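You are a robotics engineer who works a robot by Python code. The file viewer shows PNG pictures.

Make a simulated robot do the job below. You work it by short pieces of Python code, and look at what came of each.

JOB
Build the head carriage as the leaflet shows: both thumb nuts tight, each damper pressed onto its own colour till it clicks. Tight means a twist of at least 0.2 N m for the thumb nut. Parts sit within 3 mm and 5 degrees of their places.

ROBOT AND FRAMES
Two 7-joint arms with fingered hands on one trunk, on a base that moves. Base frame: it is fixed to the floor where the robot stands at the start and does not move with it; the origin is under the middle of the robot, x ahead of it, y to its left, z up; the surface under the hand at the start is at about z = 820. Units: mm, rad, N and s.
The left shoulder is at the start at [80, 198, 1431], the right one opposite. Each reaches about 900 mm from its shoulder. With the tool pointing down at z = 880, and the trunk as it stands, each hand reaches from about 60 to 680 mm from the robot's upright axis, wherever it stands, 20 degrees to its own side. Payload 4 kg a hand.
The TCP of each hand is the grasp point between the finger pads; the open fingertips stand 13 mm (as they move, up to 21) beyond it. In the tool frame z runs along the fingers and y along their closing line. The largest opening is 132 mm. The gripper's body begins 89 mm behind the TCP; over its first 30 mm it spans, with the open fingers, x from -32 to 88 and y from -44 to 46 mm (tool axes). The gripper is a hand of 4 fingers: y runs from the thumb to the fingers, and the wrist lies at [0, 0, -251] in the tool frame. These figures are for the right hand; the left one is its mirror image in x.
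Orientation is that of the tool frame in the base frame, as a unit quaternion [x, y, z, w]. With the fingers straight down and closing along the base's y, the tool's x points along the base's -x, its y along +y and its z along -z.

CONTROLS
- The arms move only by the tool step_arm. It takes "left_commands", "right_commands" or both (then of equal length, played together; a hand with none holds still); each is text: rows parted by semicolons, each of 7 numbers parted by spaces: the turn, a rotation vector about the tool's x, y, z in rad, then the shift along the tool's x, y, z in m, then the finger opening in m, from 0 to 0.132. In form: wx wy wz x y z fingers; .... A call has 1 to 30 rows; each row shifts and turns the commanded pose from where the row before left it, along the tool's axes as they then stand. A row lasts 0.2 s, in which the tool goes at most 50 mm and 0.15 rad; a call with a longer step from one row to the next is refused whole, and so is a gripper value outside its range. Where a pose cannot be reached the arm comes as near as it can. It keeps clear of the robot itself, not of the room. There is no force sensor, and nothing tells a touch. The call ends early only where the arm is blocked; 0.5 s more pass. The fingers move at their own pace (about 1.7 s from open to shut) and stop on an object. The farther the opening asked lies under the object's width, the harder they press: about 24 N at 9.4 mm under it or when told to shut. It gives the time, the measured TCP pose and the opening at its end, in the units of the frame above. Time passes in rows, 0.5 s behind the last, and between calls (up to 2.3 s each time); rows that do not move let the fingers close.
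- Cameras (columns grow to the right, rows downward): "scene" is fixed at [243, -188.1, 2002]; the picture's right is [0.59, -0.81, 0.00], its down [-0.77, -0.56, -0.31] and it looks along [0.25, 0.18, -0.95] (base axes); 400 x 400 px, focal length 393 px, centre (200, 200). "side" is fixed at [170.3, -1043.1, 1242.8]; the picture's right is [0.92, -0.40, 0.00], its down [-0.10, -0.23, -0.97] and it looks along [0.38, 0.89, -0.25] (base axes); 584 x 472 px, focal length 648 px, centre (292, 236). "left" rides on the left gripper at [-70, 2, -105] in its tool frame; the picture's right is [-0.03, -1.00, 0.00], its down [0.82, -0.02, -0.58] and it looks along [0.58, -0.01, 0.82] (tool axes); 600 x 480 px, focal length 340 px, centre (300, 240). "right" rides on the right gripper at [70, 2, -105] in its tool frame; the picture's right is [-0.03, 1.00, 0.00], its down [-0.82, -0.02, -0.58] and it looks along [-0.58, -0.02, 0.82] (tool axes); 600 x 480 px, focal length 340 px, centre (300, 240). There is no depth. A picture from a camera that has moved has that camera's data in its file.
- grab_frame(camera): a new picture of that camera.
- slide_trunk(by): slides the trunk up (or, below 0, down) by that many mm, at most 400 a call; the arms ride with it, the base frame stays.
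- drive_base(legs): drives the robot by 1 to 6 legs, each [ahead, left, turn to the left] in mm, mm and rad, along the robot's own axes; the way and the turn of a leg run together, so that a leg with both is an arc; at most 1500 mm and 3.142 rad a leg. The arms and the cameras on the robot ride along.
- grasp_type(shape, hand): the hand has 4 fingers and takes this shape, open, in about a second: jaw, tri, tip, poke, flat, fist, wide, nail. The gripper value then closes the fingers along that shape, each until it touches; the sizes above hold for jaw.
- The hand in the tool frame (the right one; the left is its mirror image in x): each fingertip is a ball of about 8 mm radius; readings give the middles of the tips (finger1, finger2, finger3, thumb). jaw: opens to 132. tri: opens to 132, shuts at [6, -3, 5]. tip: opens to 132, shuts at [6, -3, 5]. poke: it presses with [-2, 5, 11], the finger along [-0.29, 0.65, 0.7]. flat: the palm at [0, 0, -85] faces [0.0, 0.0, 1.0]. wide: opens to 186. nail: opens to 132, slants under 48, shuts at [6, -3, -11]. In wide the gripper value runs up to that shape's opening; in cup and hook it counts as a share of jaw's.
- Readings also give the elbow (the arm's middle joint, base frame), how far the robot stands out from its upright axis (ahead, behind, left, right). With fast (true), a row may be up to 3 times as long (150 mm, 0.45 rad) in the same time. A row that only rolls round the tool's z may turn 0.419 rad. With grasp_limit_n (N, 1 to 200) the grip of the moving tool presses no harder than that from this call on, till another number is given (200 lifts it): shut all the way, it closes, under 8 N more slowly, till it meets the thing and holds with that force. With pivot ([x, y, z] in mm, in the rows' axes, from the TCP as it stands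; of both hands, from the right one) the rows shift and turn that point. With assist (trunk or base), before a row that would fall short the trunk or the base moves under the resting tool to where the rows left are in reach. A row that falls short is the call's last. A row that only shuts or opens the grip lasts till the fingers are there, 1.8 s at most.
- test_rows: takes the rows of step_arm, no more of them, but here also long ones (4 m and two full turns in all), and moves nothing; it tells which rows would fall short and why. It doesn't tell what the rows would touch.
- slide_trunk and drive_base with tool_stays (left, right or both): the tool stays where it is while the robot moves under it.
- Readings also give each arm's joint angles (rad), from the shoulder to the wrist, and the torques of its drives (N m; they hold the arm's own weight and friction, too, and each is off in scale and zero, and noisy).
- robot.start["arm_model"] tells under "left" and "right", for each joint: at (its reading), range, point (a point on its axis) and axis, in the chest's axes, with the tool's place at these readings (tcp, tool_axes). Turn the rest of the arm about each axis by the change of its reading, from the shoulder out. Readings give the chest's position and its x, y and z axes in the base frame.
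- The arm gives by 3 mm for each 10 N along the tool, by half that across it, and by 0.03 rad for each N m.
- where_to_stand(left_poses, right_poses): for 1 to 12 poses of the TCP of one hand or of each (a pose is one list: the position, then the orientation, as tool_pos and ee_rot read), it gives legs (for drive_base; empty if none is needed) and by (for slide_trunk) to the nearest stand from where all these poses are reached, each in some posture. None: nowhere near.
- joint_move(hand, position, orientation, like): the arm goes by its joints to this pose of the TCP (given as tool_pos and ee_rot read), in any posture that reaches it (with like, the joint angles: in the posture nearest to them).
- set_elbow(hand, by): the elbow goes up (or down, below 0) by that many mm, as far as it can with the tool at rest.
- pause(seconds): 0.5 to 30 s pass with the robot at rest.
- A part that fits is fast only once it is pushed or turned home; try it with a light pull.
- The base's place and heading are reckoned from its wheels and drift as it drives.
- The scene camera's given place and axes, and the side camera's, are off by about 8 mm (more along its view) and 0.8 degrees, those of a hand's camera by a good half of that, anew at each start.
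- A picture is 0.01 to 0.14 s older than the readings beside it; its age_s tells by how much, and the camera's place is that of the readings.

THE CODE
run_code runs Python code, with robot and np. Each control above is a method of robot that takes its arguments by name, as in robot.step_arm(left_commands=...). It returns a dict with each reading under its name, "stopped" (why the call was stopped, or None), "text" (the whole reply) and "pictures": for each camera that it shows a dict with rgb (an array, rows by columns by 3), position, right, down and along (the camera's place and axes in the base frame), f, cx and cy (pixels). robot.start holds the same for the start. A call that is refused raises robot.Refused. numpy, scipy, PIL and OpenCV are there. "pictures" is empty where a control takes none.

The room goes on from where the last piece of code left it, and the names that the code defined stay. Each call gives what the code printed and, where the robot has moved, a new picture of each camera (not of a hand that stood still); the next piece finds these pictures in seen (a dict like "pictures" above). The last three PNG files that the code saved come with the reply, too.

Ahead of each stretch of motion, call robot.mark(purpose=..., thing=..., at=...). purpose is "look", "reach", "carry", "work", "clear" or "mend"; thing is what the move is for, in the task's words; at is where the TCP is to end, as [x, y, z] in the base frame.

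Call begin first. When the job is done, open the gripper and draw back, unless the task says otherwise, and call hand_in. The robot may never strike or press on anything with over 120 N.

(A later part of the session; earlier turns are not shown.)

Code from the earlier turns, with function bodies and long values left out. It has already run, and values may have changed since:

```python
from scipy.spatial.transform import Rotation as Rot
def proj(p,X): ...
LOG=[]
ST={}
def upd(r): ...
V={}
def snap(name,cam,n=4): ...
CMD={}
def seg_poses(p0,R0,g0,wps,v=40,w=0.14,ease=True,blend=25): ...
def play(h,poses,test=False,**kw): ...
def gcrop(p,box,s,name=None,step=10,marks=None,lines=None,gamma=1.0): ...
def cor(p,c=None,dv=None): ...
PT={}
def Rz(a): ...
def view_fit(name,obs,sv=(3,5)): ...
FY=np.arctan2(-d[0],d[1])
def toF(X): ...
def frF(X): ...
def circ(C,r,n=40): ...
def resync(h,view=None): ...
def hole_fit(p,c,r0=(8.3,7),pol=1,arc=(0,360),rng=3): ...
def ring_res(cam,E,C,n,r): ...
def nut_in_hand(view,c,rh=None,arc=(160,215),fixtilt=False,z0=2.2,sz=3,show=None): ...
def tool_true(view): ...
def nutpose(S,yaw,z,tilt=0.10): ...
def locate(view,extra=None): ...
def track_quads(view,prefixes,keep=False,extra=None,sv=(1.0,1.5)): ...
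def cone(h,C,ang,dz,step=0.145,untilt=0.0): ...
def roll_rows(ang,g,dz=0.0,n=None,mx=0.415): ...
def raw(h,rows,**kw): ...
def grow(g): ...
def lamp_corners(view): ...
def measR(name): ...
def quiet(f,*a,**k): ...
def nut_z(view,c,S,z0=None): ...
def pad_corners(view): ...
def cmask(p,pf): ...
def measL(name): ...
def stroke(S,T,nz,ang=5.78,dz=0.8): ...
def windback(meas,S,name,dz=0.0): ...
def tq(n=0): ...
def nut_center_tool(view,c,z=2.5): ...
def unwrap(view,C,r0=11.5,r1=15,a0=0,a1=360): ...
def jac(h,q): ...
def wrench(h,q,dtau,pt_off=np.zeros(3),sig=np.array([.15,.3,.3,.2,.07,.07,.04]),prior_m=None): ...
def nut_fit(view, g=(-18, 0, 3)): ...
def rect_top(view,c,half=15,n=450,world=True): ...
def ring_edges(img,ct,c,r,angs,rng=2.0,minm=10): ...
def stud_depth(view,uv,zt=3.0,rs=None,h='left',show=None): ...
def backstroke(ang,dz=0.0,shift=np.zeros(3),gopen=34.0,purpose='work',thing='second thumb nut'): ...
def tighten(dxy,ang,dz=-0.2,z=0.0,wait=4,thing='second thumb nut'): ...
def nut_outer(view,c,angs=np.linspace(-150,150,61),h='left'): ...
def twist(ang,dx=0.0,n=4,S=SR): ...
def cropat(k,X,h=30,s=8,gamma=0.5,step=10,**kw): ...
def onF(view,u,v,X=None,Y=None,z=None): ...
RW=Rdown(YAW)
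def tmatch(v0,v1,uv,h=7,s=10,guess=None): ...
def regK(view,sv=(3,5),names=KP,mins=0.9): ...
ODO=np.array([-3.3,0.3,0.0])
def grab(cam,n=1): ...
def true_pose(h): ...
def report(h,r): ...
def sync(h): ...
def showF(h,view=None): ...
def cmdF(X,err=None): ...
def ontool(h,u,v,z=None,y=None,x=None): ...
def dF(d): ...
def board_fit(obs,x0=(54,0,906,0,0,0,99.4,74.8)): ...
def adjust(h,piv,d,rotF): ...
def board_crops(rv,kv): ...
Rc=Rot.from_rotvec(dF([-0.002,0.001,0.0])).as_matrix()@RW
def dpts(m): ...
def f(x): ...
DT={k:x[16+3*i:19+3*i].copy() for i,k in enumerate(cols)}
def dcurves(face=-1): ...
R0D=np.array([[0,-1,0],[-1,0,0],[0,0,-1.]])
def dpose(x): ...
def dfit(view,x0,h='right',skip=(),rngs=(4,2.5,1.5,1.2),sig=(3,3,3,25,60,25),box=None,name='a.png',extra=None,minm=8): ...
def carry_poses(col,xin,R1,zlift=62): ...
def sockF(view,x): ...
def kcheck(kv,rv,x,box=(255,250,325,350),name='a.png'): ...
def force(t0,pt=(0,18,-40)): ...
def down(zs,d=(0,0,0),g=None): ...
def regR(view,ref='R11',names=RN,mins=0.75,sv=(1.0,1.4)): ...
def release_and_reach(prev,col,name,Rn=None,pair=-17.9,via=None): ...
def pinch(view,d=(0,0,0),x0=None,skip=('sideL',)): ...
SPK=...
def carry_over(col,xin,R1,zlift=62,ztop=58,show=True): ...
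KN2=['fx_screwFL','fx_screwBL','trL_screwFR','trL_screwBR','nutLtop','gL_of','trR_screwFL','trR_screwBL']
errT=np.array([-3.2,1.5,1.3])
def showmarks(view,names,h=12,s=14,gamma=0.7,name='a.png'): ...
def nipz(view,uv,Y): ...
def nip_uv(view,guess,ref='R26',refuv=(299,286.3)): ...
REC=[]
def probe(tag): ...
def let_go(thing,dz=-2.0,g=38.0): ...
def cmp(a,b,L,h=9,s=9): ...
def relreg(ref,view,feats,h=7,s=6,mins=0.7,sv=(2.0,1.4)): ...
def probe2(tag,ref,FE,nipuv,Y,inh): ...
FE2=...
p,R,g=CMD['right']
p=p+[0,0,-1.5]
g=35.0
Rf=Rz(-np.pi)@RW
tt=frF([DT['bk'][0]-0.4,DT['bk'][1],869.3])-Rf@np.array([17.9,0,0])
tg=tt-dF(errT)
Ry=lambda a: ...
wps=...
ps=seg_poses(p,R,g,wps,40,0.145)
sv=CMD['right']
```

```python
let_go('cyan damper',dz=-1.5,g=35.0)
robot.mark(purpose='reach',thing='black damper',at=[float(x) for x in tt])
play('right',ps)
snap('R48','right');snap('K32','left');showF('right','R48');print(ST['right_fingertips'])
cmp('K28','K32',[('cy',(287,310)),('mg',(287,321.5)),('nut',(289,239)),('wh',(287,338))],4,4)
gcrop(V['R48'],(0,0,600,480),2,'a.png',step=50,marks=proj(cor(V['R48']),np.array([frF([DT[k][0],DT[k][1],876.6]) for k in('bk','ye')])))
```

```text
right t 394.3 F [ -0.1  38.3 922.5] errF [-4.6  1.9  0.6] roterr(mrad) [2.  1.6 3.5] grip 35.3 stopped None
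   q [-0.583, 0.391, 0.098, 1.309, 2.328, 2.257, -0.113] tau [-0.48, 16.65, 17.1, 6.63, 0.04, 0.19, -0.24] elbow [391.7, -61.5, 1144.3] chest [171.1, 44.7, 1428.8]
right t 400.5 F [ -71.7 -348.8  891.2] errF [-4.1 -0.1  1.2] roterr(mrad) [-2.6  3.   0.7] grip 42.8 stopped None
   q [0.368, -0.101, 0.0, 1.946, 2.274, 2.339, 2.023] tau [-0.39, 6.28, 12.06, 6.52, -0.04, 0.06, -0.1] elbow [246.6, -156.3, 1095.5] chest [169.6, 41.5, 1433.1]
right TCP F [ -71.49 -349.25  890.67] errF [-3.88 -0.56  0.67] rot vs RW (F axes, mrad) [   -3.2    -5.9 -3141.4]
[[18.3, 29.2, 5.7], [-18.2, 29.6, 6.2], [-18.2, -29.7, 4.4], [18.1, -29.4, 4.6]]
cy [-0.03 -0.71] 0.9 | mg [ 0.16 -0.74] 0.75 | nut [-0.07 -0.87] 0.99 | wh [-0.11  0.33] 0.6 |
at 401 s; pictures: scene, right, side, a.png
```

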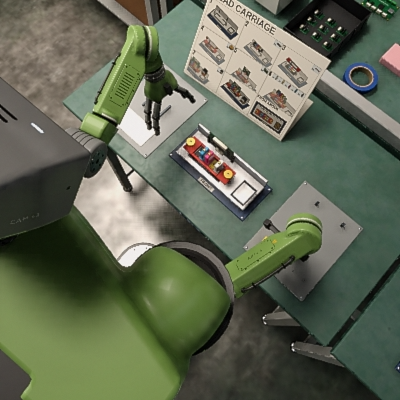

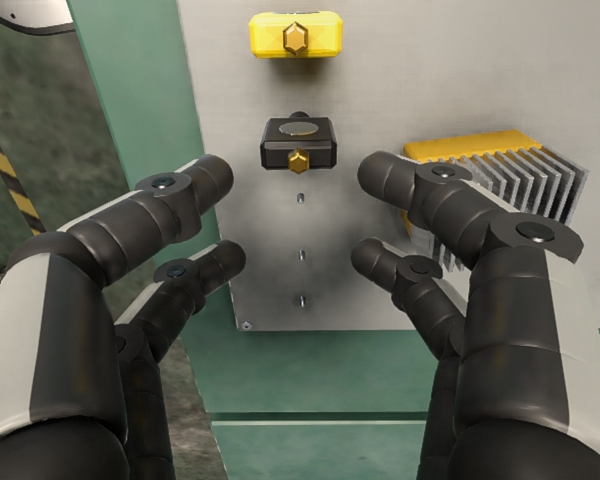

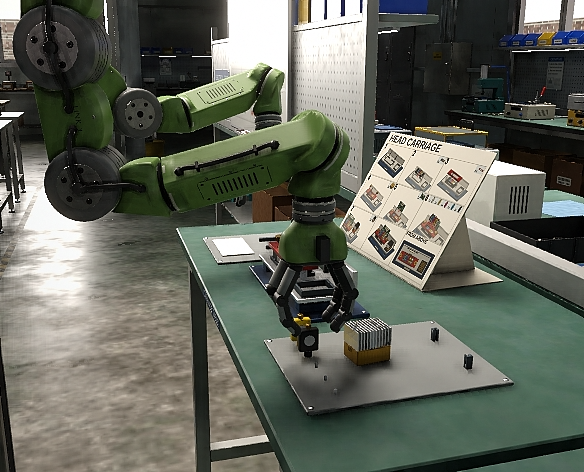

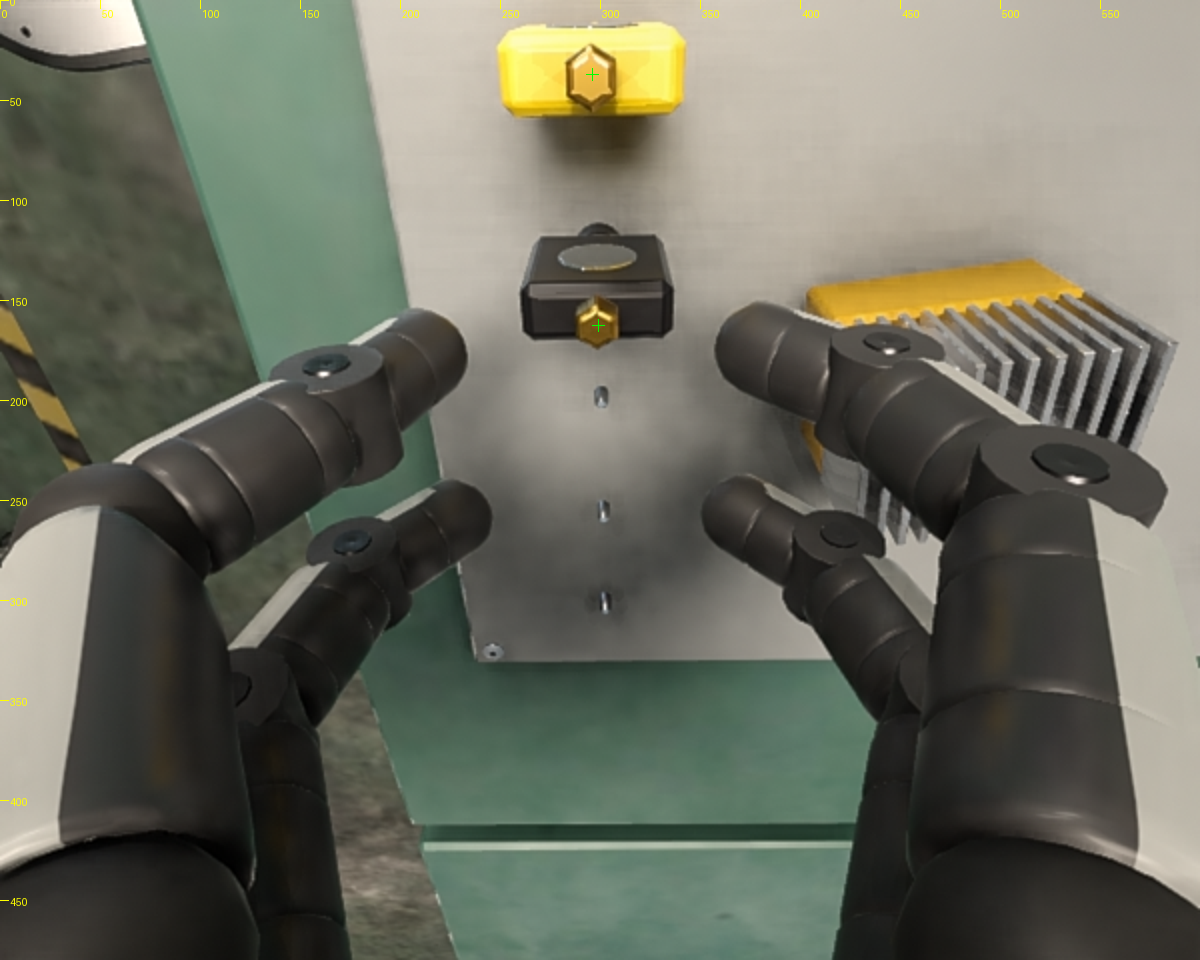

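```python
T,R=tool_true('R48')
nb=onF('R48',298.7,161.8,z=876.6);ny=onF('R48',295.5,38.5,z=876.6);print(nb,ny,R.T@(frF(nb)-T))
p,Rq,g=CMD['right']
want=np.array([nb[0]-0.5,nb[1]-18.2,869.3]);d=want-toF(T);d[2]-=0.4;print(d)
Rn=Rot.from_rotvec(dF([1,-1,0])/1000).as_matrix()@Rq
ps=seg_poses(p,Rq,g,[(p+dF([d[0],d[1],-8]),Rn,40.0,8),(p+dF(d),Rn,38.0,8)],8,0.1)
play('right',ps)
snap('R49','right');showF('right','R49');print(ST['right_fingertips'])
tb=np.array(ST['right_joint torques'])
gcrop(V['R49'],(150,60,450,300),4,'a.png',gamma=0.8)
```

```text
[ -70.6  -328.97  876.6 ] [ -70.61 -289.99  876.6 ] [20.34  0.92 13.99]
[  0.39   2.09 -21.77]
right t 401.9 F [ -70.6 -344.5  868.8] errF [-3.4  2.1  0.6] roterr(mrad) [-3.5  4.1  0.7] grip 38.0 stopped None
   q [0.358, -0.093, -0.035, 1.904, 2.351, 2.218, 2.114] tau [-0.05, 6.12, 11.77, 6.34, 0.29, -0.01, -0.18] elbow [246.2, -156.1, 1095.9] chest [169.6, 41.5, 1433.1]
right TCP F [ -71.45 -344.78  868.42] errF [-4.23  1.83  0.19] rot vs RW (F axes, mrad) [   -1.8    -5.  -3140.2]
[[18.1, 26.6, 6.0], [-18.7, 27.1, 5.1], [-18.4, -26.7, 5.1], [18.4, -26.3, 6.6]]
at 402 s; pictures: scene, right, side, a.png
```

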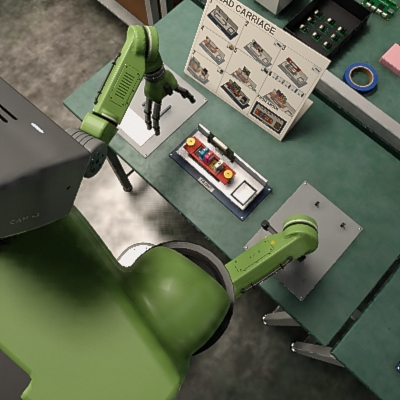

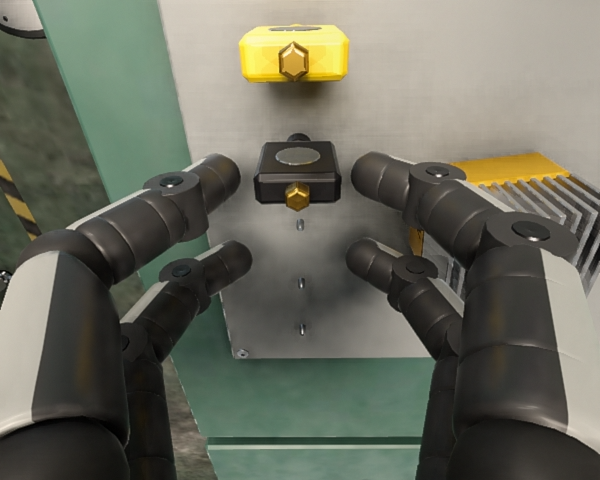

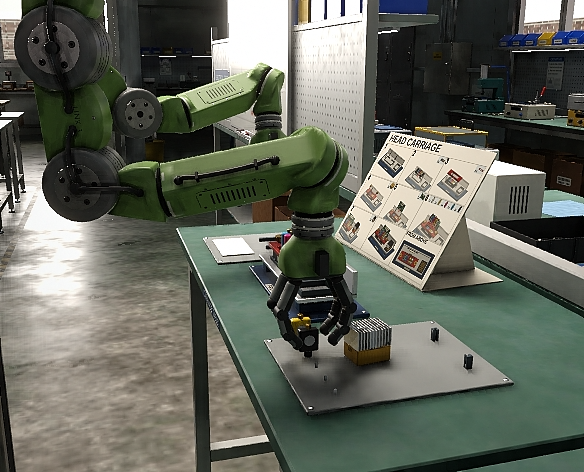

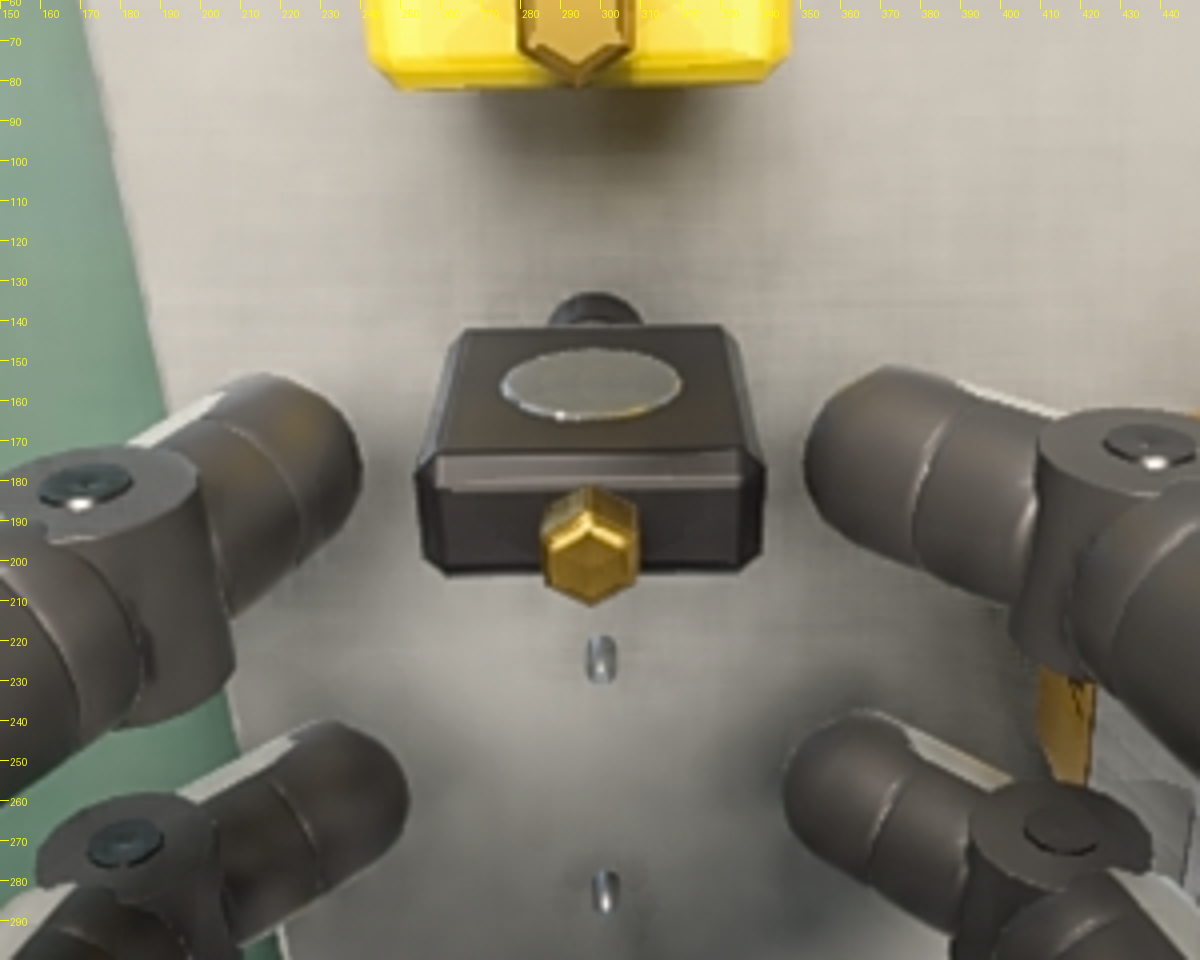

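```python
x0=dfit('R49',[16,0.8,42.2,0,0,0],name=None)
p,R,g=CMD['right'];p1=p+dF([0,-1.5,0.3])
play('right',[(p1,R,35.0),(p1,R,35.0),(p1,R,0.0),(p1,R,0.0),(p1,R,0.0),(p1,R,0.0)])
r=upd(robot.pause(seconds=0.5))
snap('R50','right');showF('right','R50');print(ST['right_fingertips']);force(tb)
xb=dfit('R50',[17.8,0.8,41.5,0,0,0],name='a.png')
```

```text
R49 socket [16.08  0.61 42.42] rot [-1.2 15.6  6. ] sd [0.1 0.1 0.3 4.5 3.8 5.3] top [15.4   0.55 -1.1 ] {'botL': 0.0, 'botR': -0.1, 'sideL': 0.0, 'sideR': 0.1, 'ftL': -0.7, 'ftR': -0.7, 'tnL': 0.4, 'tnR': 0.3, 'tfL': 0.2, 'tfR': 0.5, 'topL': -0.3, 'topR': 0.1, 'disc': 0.3, 'sock': 0.7}
right t 403.9 F [ -69.5 -346.1  869.6] errF [-2.3  2.   1.1] roterr(mrad) [-3.5  4.1  0.7] grip 15.8 stopped None
   q [0.361, -0.091, -0.035, 1.902, 2.351, 2.222, 2.107] tau [-0.43, 6.84, 11.61, 6.25, 0.15, 0.12, -0.14] elbow [247.0, -155.9, 1094.1] chest [169.5, 41.5, 1433.1]
right TCP F [ -69.38 -346.58  868.25] errF [-2.16  1.52 -0.29] rot vs RW (F axes, mrad) [   -1.8    -5.5 -3139.5]
[[17.8, 21.4, 4.7], [-18.0, 5.4, 3.5], [-18.1, -4.5, 4.3], [17.8, -18.7, 5.3]]
force on the world (F axes) [-0.   1.4  2.9] moments [-0.43  0.14 -0.  ]
R50 socket [17.67 -0.11 41.47] rot [35.5 15.4  5.7] sd [0.1 0.1 0.5 6.2 3.9 5.2] top [16.99  1.44 -2.03] {'botL': -0.1, 'botR': 0.0, 'sideL': -0.2, 'sideR': 0.2, 'ftL': -0.6, 'ftR': -0.4, 'tnL': 0.4, 'tnR': 0.6, 'tfL': 0.5, 'tfR': 0.2, 'topL': -1.5, 'topR': 1.1, 'disc': 0.2, 'sock': 0.6}
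at 404 s; pictures: scene, right, side, a.png
```

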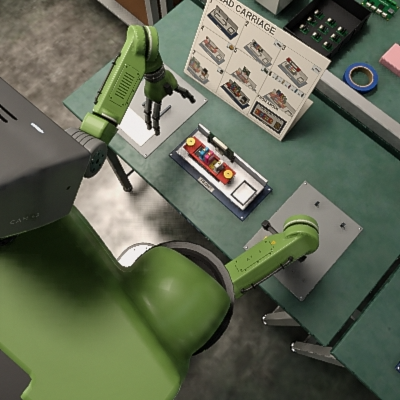

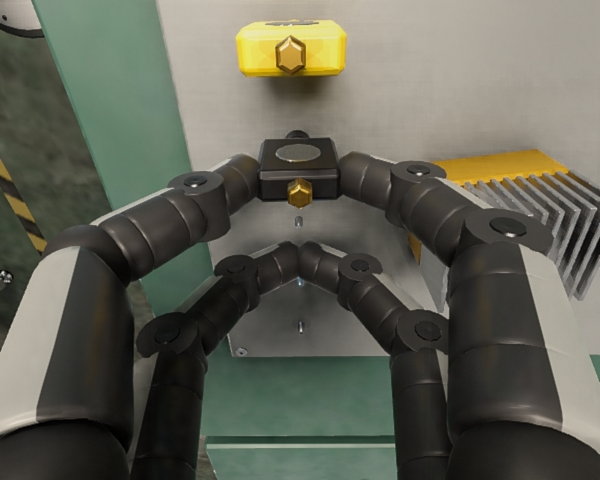

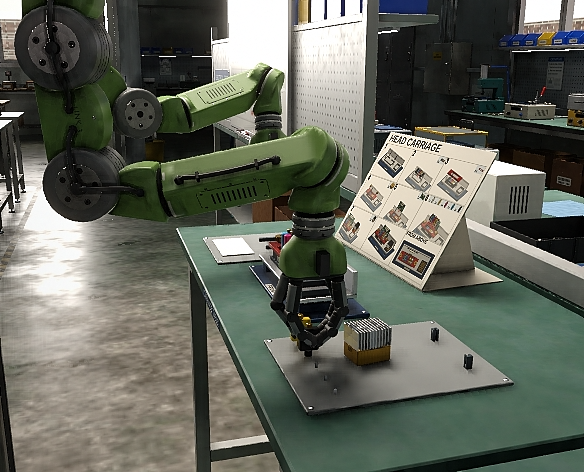

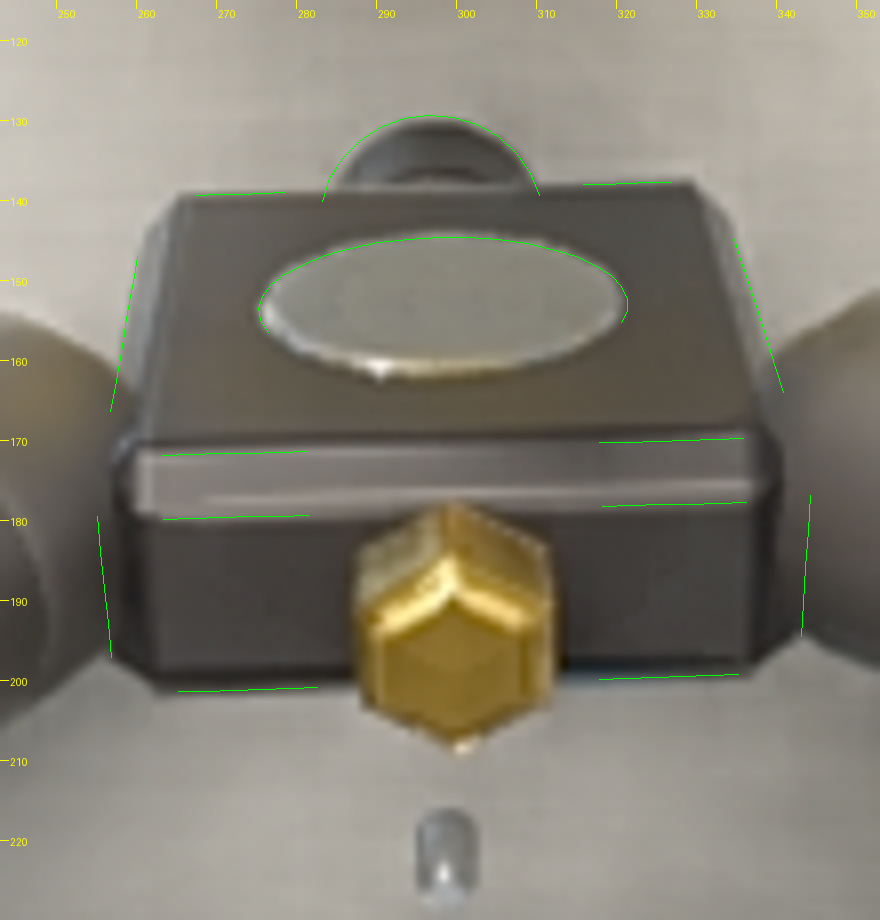

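```python
TL,RL=true_pose('left');print('left TCP',toF(TL).round(1),'axes in F',(Rz(-FY)@RL).round(2))
print('left cam',toF(V['K32']['position']).round(0),'wrist',toF(TL+RL@[0,0,-251]).round(0),'body',[toF(TL+RL@np.array(v)).round(0) for v in([32,0,-89],[-88,0,-89],[32,0,-160],[35,74,5],[35,-74,5])])
p,R,g=CMD['right'];errH=np.array([-3.8,2.1,1.0])
xin=np.array([17.7,0.3,41.5])
R1=Rc
hov=frF(SPK['bk']+[0,0,5.5]-errH)-R1@xin
Ry=lambda a:Rz(a)@RW
wps=[(p+[0,0,16],R,g,9),(p+[0,0,58]+dF([0,2,0]),Ry(-np.pi+0.12),g,24),(p+[0,0,100]+dF([22,150,0]),Ry(-1.75),g,38),(hov+dF([-10,-75,46]),Ry(-0.35),g,38),(hov+dF([0,-3,46]),R1,g,22),(hov+[0,0,14],R1,g,16),(hov,R1,g,8)]
ps=seg_poses(p,R,g,wps,38,0.145);print(len(ps))
for q in ps: print('socket',(toF(q[0]+q[1]@xin)+errH).round(1),'tcp',(toF(q[0])+errH).round(0),round(float(Rot.from_matrix(q[1]@RW.T).as_rotvec()[2]),2))
play('right',ps,test=True)
```

```text
left TCP [  6.6 164.3 965.6] axes in F [[-0.   -1.   -0.01]
 [-0.95  0.   -0.3 ]
 [ 0.3   0.   -0.95]]
left cam [   5.  262. 1045.] wrist [   8.  239. 1205.] body [array([   7.,  160., 1060.]), array([   7.,  275., 1024.]), array([   7.,  182., 1128.]), array([-67., 130., 972.]), array([ 81., 129., 971.])]
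31
socket [ -70.7 -328.3  831. ] tcp [ -71. -346.  872.] -3.14
socket [ -70.7 -328.2  839.6] tcp [ -71. -346.  881.] -3.14
socket [ -71.2 -327.7  855.4] tcp [ -71. -345.  897.] -3.11
socket [ -72.2 -325.3  876.3] tcp [ -71. -343.  918.] -3.04
socket [ -72.8 -315.4  888.8] tcp [ -69. -333.  930.] -2.93
socket [ -72.8 -299.7  893.9] tcp [ -67. -316.  935.] -2.78
socket [ -72.7 -284.1  898.6] tcp [ -64. -300.  940.] -2.64
socket [ -72.3 -268.9  903.3] tcp [ -62. -283.  945.] -2.5
socket [ -71.8 -253.9  908. ] tcp [ -60. -267.  949.] -2.36
socket [ -71.  -239.2  912.7] tcp [ -57. -250.  954.] -2.21
socket [ -70.  -224.7  917.4] tcp [ -55. -233.  959.] -2.07
socket [ -68.6 -210.3  922.1] tcp [ -52. -217.  964.] -1.93
socket [ -66.7 -196.   926.4] tcp [ -49. -200.  968.] -1.79
socket [ -63.6 -180.8  928.8] tcp [ -46. -182.  970.] -1.64
socket [ -59.6 -165.2  930. ] tcp [ -42. -164.  971.] -1.5
socket [ -55.3 -149.5  931.1] tcp [ -38. -146.  973.] -1.36
socket [ -50.6 -133.7  932.2] tcp [ -34. -128.  974.] -1.22
socket [ -45.5 -117.9  933.4] tcp [ -30. -110.  975.] -1.07
socket [ -40.2 -101.8  934.5] tcp [-26. -92. 976.] -0.93
socket [-34.5 -85.6 935.6] tcp [-22. -73. 977.] -0.79
socket [-28.6 -69.1 936.7] tcp [-18. -55. 978.] -0.65
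socket [-22.5 -52.3 937.9] tcp [-14. -37. 979.] -0.5
socket [-16.4 -34.6 938.8] tcp [-10. -18. 980.] -0.36
socket [-11.3 -14.6 939.1] tcp [ -7.   2. 981.] -0.25
socket [ -6.6   6.4 939.1] tcp [ -4.  24. 981.] -0.15
socket [ -1.9  26.3 938.1] tcp [ -1.  44. 980.] -0.04
socket [  0.2  36.9 929.7] tcp [  1.  55. 971.] -0.0
socket [  0.3  38.9 914.9] tcp [  1.  57. 956.] -0.0
socket [  0.3  39.7 903.3] tcp [  1.  57. 945.] -0.0
socket [  0.3  39.7 895.7] tcp [  1.  58. 937.] -0.0
socket [  0.3  39.7 893.1] tcp [  1.  58. 935.] -0.0
every row is in reach
right fingertips at the last pose, as now bent (base frame): [[631.0, 110.0, 932.0], [651.0, 144.0, 934.0], [661.0, 143.0, 933.0], [670.0, 105.0, 932.0]]
31 rows
at 404 s; pictures: scene, side
```

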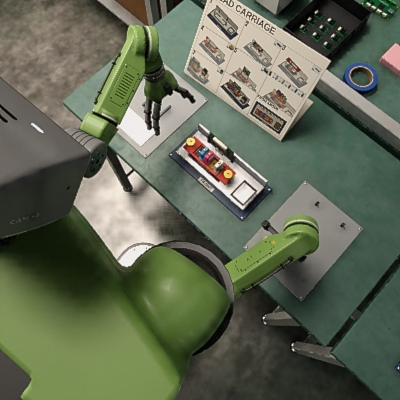

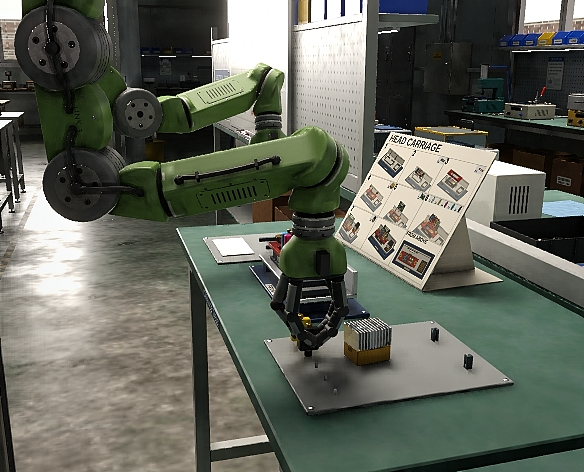

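```python
wps=[(p+[0,0,16],R,g,10),(p+[0,0,58]+dF([0,2,0]),Ry(-np.pi+0.25),g,26),(p+[0,0,100]+dF([22,170,0]),Ry(-1.55),g,40),(hov+dF([-10,-75,47]),Ry(-0.25),g,40),(hov+dF([0,3,47]),R1,g,30),(hov+[0,0,14]+dF([0,1,0]),R1,g,17),(hov,R1,g,9)]
ps=seg_poses(p,R,g,wps,38,0.149);print(len(ps))
for q in ps[:6]+ps[-9:]: print('socket',(toF(q[0]+q[1]@xin)+errH).round(1),round(float(Rot.from_matrix(q[1]@RW.T).as_rotvec()[2]),2))
assert len(ps)<=30
robot.mark(purpose='carry',thing='black damper',at=[float(x) for x in hov+dF(errH)])
play('right',ps)
snap('R51','right');snap('K33','left');showF('right','R51');print(ST['right_fingertips'])
xb=dfit('R51',[17.7,0.3,41.5,20,15,5],name='a.png')
gcrop(V['K33'],(220,200,380,380),5.5,'b.png',gamma=0.7)
```

```text
29
socket [ -70.7 -328.3  831.3] -3.14
socket [ -70.7 -328.2  841.6] -3.14
socket [ -72.3 -327.6  859.9] -3.05
socket [ -74.5 -323.5  880.4] -2.9
socket [ -75.2 -310.4  890.3] -2.76
socket [ -75.1 -293.1  894.9] -2.61
socket [-21.2 -52.3 938.6] -0.4
socket [-14.5 -32.9 939.7] -0.26
socket [ -8.9  -6.8 940.1] -0.16
socket [ -3.5  21.9 939.9] -0.07
socket [ -0.1  39.3 933.3] -0.0
socket [  0.3  41.4 918.4] -0.0
socket [  0.3  40.5 904.9] -0.0
socket [  0.3  39.9 896.1] -0.0
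socket [  0.3  39.7 893.1] -0.0
right t 411.0 F [  1.1  56.7 935.3] errF [-3.4  1.3  1.7] roterr(mrad) [-3.8 -0.9  0.7] grip 16.2 stopped None
   q [-0.613, 0.302, 0.401, 1.049, 2.368, 2.187, -0.038] tau [-0.49, 15.94, 18.53, 7.48, 0.07, 0.23, -0.07] elbow [400.6, -51.3, 1166.8] chest [170.7, 43.7, 1431.9]
right TCP F [ -0.05  56.9  934.41] errF [-4.49  1.5   0.84] rot vs RW (F axes, mrad) [-5.6  1.6  0.5]
[[17.8, 21.4, 4.7], [-18.0, 5.4, 3.5], [-18.1, -4.5, 4.3], [17.8, -17.7, 5.3]]
R51 socket [16.21  0.17 45.33] rot [20.7  4.5 -0.5] sd [0.2 0.2 0.6 6.6 3.8 4.8] top [16.01  1.07  1.81] {'botL': 0.3, 'botR': 0.1, 'sideL': 0.6, 'sideR': -1.1, 'ftL': 0.0, 'ftR': -0.1, 'tnL': 1.5, 'tnR': 1.6, 'tfL': -0.2, 'tfR': -0.0, 'topL': -1.7, 'topR': 1.1, 'disc': -0.0, 'sock': -0.1}
at 411 s; pictures: scene, right, side, a.png, b.png
```

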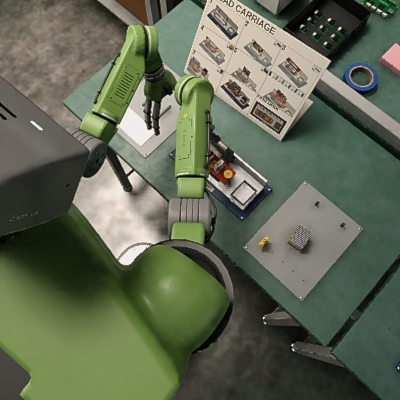

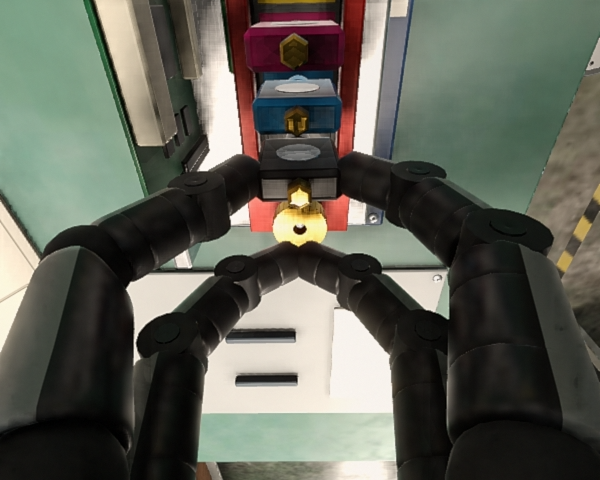

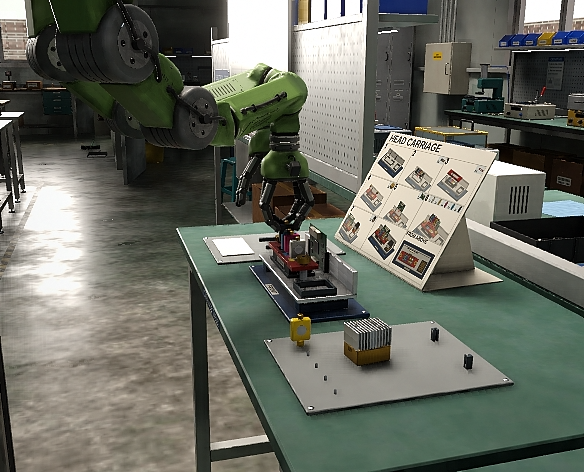

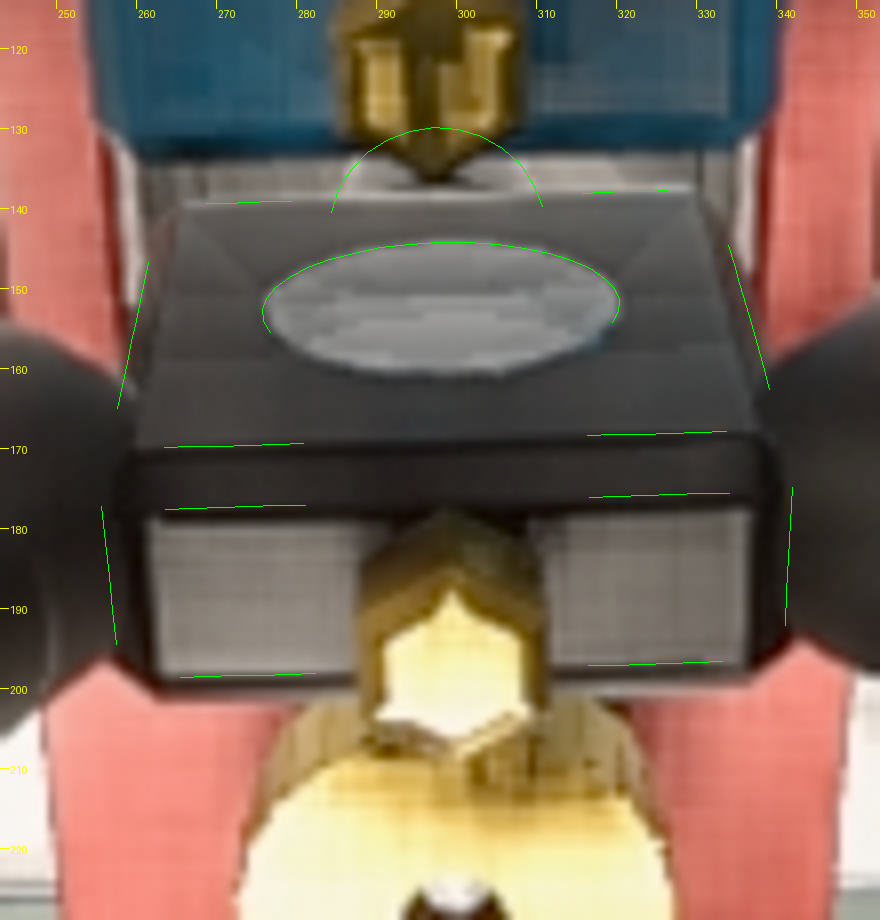

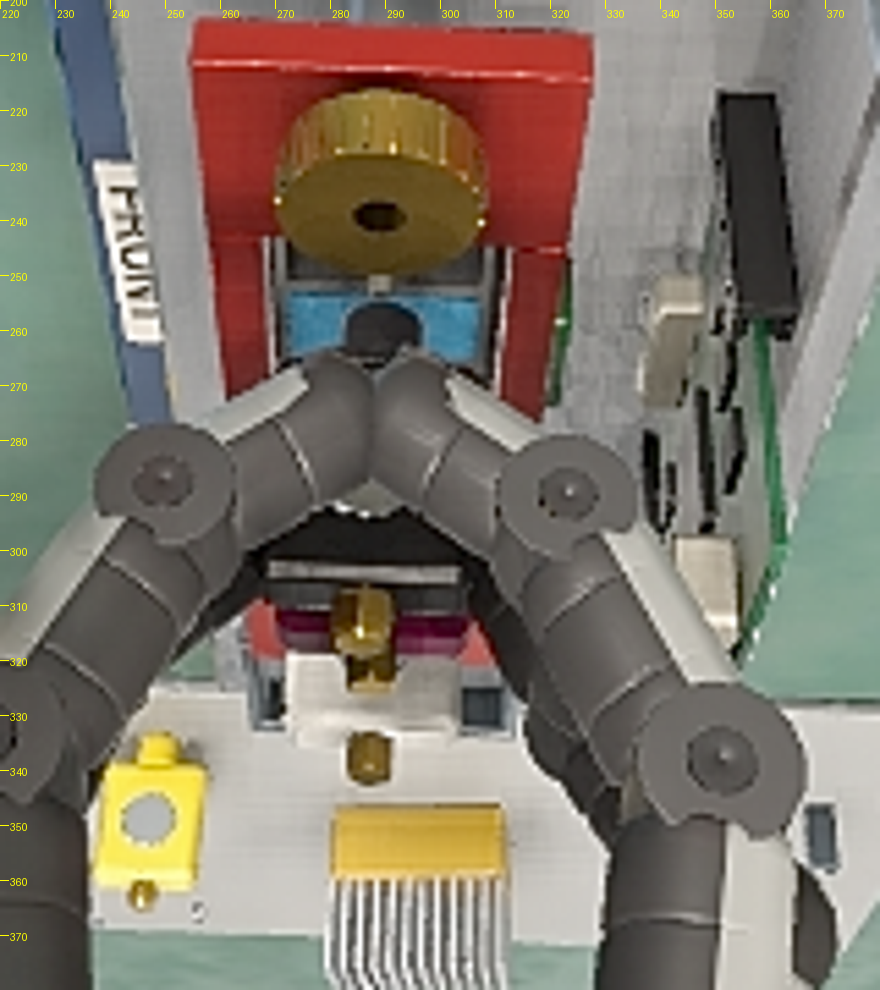

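```python
for uv,h in [((299.5,196),9),((298,152.5),24),((327,139),6),((264,178),6),((334,177),6)]:
    u1,sc=tmatch('R50','R51',uv,h=h,s=4,guess=uv);print(uv,None if u1 is None else (np.array(u1)-uv).round(2),sc)
xb=np.array([17.7,-0.1,41.5,35,12,5.])
FE3=[(299,130,930.2),(300.7,193,930.2),(302,273.8,901.8),(227.5,357,832),(296,364,832),(335,332,829),(237,399,832),(298,399,832),(250,110,921.6),(348,108,921.6),(259,173,921.6),(343,172,921.6)]
relreg('R44','R51',FE3,mins=0.6);showF('right','R51')
print(sockF('R51',xb),SPK['bk'])
regK('K33',(3,5),names=KN2)
kcheck('K33','R51',xb,box=(255,235,325,335),name='b.png')
gcrop(V['R51'],(200,20,400,260),5,'a.png',gamma=0.7,marks=proj(cor(V['R51']),np.array([PT[k] for k in('nip_cy','nip_mg','nutLtop')])))
```

```text
(299.5, 196) None 0
(298, 152.5) [ 1.   -0.02] 0.36306486
(327, 139) None 0
(264, 178) None 0
(334, 177) None 0
['tmp2', 'tmp4', 'tmp5', 'tmp6', 'tmp7', 'tmp8', 'tmp9']
R51 dv [ 1.16 -0.18  0.37  0.4   0.2   0.09] res [-0.1  0.   0.   0.6  3.  -0.5  0.1 -0.2 -0.3  0.2  0.1 -1.2 -0.2  0.9]
right TCP F [  1.1   56.91 934.8 ] errF [-3.34  1.51  1.24] rot vs RW (F axes, mrad) [-5.2  1.9  0.6]
(array([  1.13,  39.  , 893.39]), array([-17.22, -33.16,  -4.31])) [  0.3   39.72 887.6 ]
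K33 dv [ 0.24  0.6  -1.54 -1.79 -0.74 -0.64] res [ 0.1  0.1 -0.1  0.   0.1 -0.   0.  -0.1 -0.1 -0.  -0.1  0.1]
at 411 s; pictures: b.png, a.png
```

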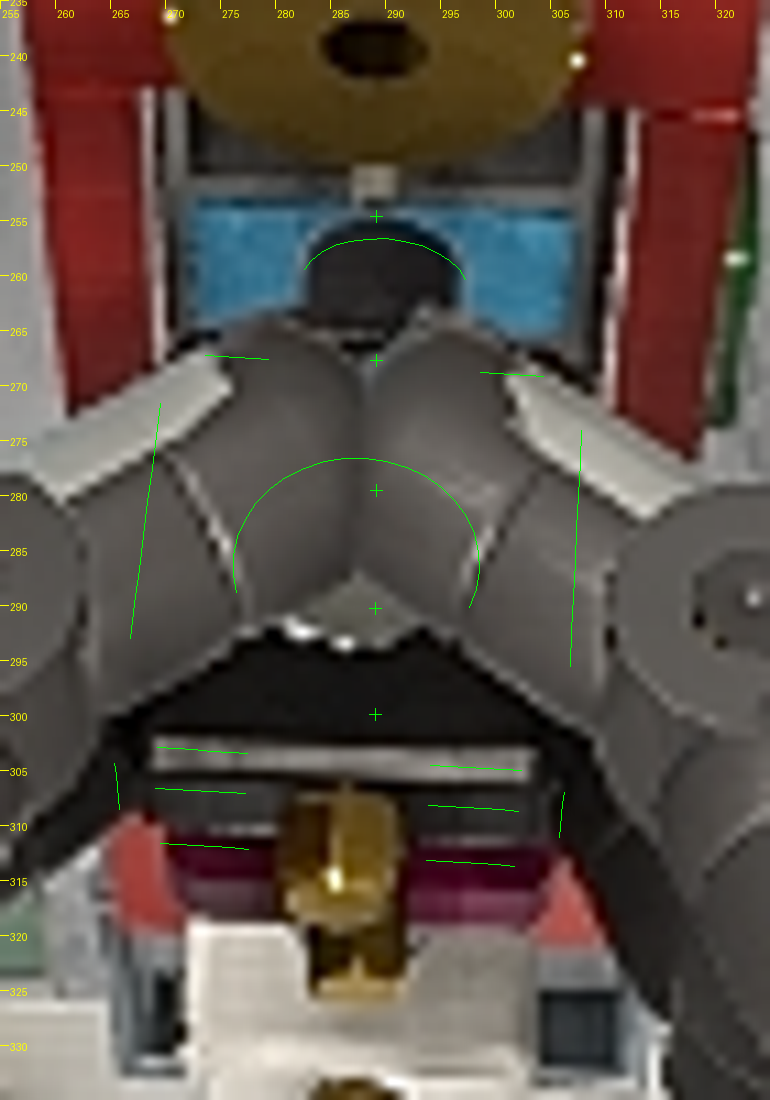

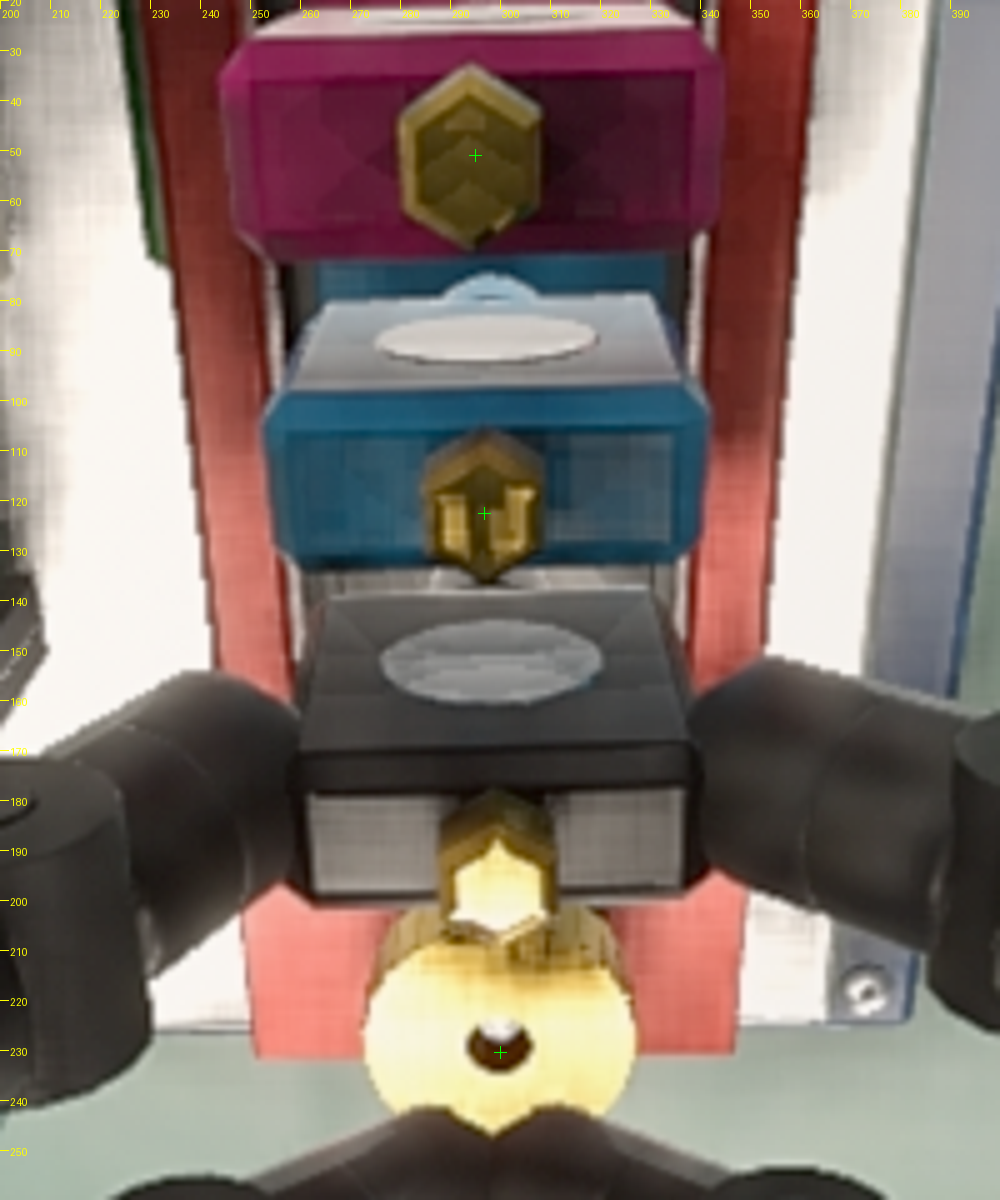

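```python
regK('K32',(3,5),names=KN2)
ck=cor(V['K32']);Rw=RW@R0D
Ls=[proj(ck,frF([0.27,19.85,880])+P@Rw.T) for P in dcurves(+1).values()]
a=np.radians(np.linspace(0,360,20))
Ls.append(proj(ck,np.array([frF(SPK['bk']+[1.6*np.cos(t),1.6*np.sin(t),0]) for t in a])))
gcrop(V['K32'],(255,235,325,335),11,'a.png',step=5,lines=Ls,marks=proj(ck,np.array([frF(v) for v in SPK.values()]+[PT['nip_cy'],PT['nip_mg']])),gamma=0.8)
for d in ([1,0,0],[0,1,0],[0,0,1]): print(d,proj(ck,frF(SPK['bk']+d))-proj(ck,frF(SPK['bk'])))
cr=cor(V['R51'])
for d in ([1,0,0],[0,1,0],[0,0,1]): print(d,proj(cr,frF(SPK['bk']+[0,0,5]+d))-proj(cr,frF(SPK['bk']+[0,0,5])))
print(V['K32']['dv'],V['K33']['dv'])
```

```text
K32 dv [-0.07  0.71 -1.63 -1.58 -0.83 -0.87] res [-0.  -0.   0.1  0.1 -0.  -0.  -0.  -0.1  0.   0.1]
[1, 0, 0] [1.23 0.04]
[0, 1, 0] [-0.   -0.71]
[0, 0, 1] [-0.05  1.01]
[1, 0, 0] [-2.27  0.05]
[0, 1, 0] [0.05 2.22]
[0, 0, 1] [-0.01  0.77]
[-0.07  0.71 -1.63 -1.58 -0.83 -0.87] [ 0.24  0.6  -1.54 -1.79 -0.74 -0.64]
at 411 s; pictures: a.png
```

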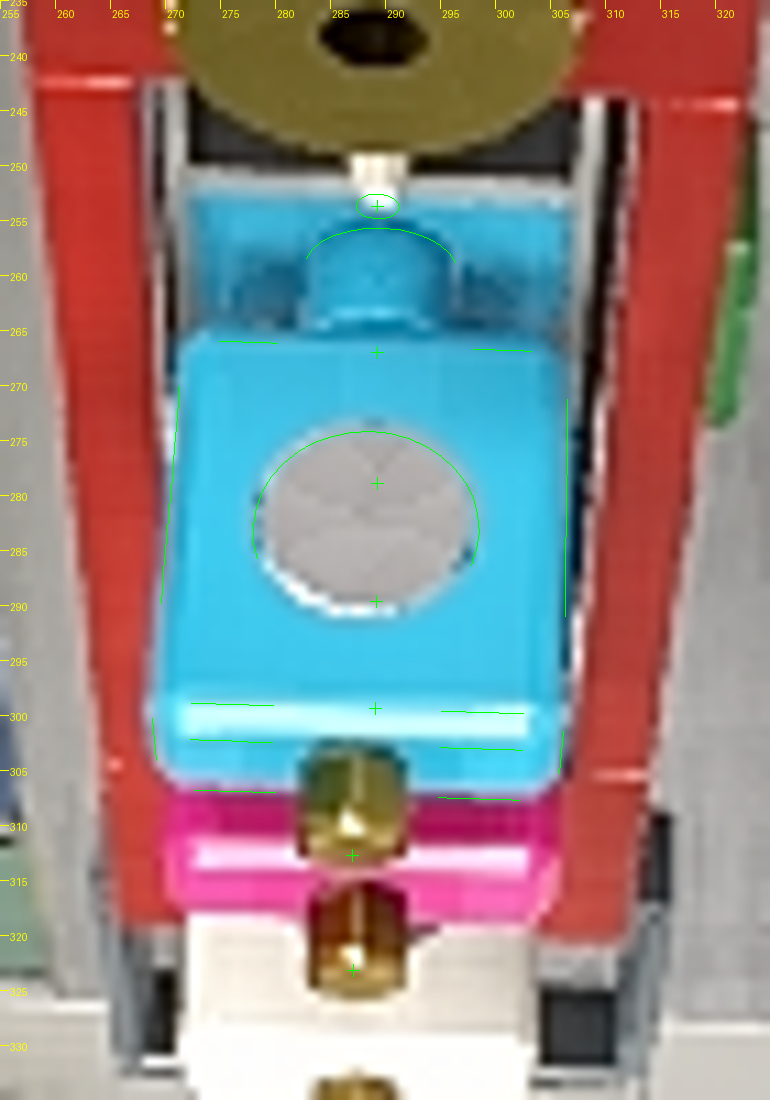

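```python
xb=np.array([17.35,0.1,42.3,33,10,5.])
S,rr=sockF('R51',xb);print(S,rr)
p,R,g=CMD['right'];T,Rt=tool_true('R51')
d=np.r_[SPK['bk'][:2]-S[:2],-2.0]
p1,R1=adjust('right',Rt@xb[:3],d,-rr*np.array([0.8,1,1]))
play('right',seg_poses(p,R,g,[(p1,R1,g,1.5)],2,0.1))
snap('R52','right');snap('K34','left')
FE4=[(294,51,930.2),(296.7,122.5,930.2),(299.7,229.3,901.8),(373.5,218.5,833),(227.5,330,832),(296,336,832),(334,309,829),(237,376,832),(298,378,832),(246,34,921.6),(343,32,921.6),(254,105,921.6),(341,103,921.6),(437,277,826.3)]
V['R51']['dv']=view_fit('R51',{'nip_cy':(296.7,122.6),'nip_mg':(294.2,51.2),'nutLtop':(299.8,229.3)},sv=(2,1.4));showF('right','R51')
relreg('R51','R52',FE4);showF('right','R52');print(sockF('R52',xb),SPK['bk'])
regK('K34',(3,5),names=KN2)
kcheck('K34','R52',xb,box=(255,235,325,335),name='b.png')
```

```text
[  0.93  39.34 892.59] [-15.22 -31.16  -4.31]
right t 411.9 F [  1.6  56.5 932.8] errF [-3.5  1.2  1. ] roterr(mrad) [-2.4 -1.6 -3.6] grip 16.2 stopped None
   q [-0.597, 0.319, 0.389, 1.031, 2.402, 2.183, -0.047] tau [-0.43, 16.72, 18.86, 6.9, 0.14, 0.06, -0.14] elbow [403.4, -48.1, 1170.2] chest [170.8, 43.5, 1431.9]
R51 dv [ 0.9  -0.27  1.43  0.21 -0.12 -0.25] res [-0.3 -0.3  0.3  0.1 -0.1  0.3]
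right TCP F [  0.91  56.77 935.85] errF [-4.15  1.5   4.1 ] rot vs RW (F axes, mrad) [-5.4  1.5  0.3]
['tmp2', 'tmp3', 'tmp4', 'tmp5', 'tmp6', 'tmp7', 'tmp8', 'tmp9', 'tmp11', 'tmp12', 'tmp13']
R52 dv [-0.97 -0.91  1.23  0.39 -0.47 -2.02] res [-0.2  0.  -0.1  0.1 -3.   0.5  0.1 -0.4 -1.4  0.3  0.1  0.1  0.1 -0.4 -0.1  0.   1.4 -3.  -0.1  0.3  0.3  0.1]
right TCP F [  1.35  56.72 932.99] errF [-3.71  1.45  1.23] rot vs RW (F axes, mrad) [10.9 29.4 -1.1]
(array([ -0.02,  39.83, 890.52]), array([ 0.81, -3.52, -6.12])) [  0.3   39.72 887.6 ]
K34 dv [ 0.32  0.64 -1.42 -1.78 -0.21 -0.87] res [ 0.   0.1 -0.1  0.1  0.1 -0.1 -0.  -0.1 -0.1  0.1]
at 412 s; pictures: scene, side, b.png
```

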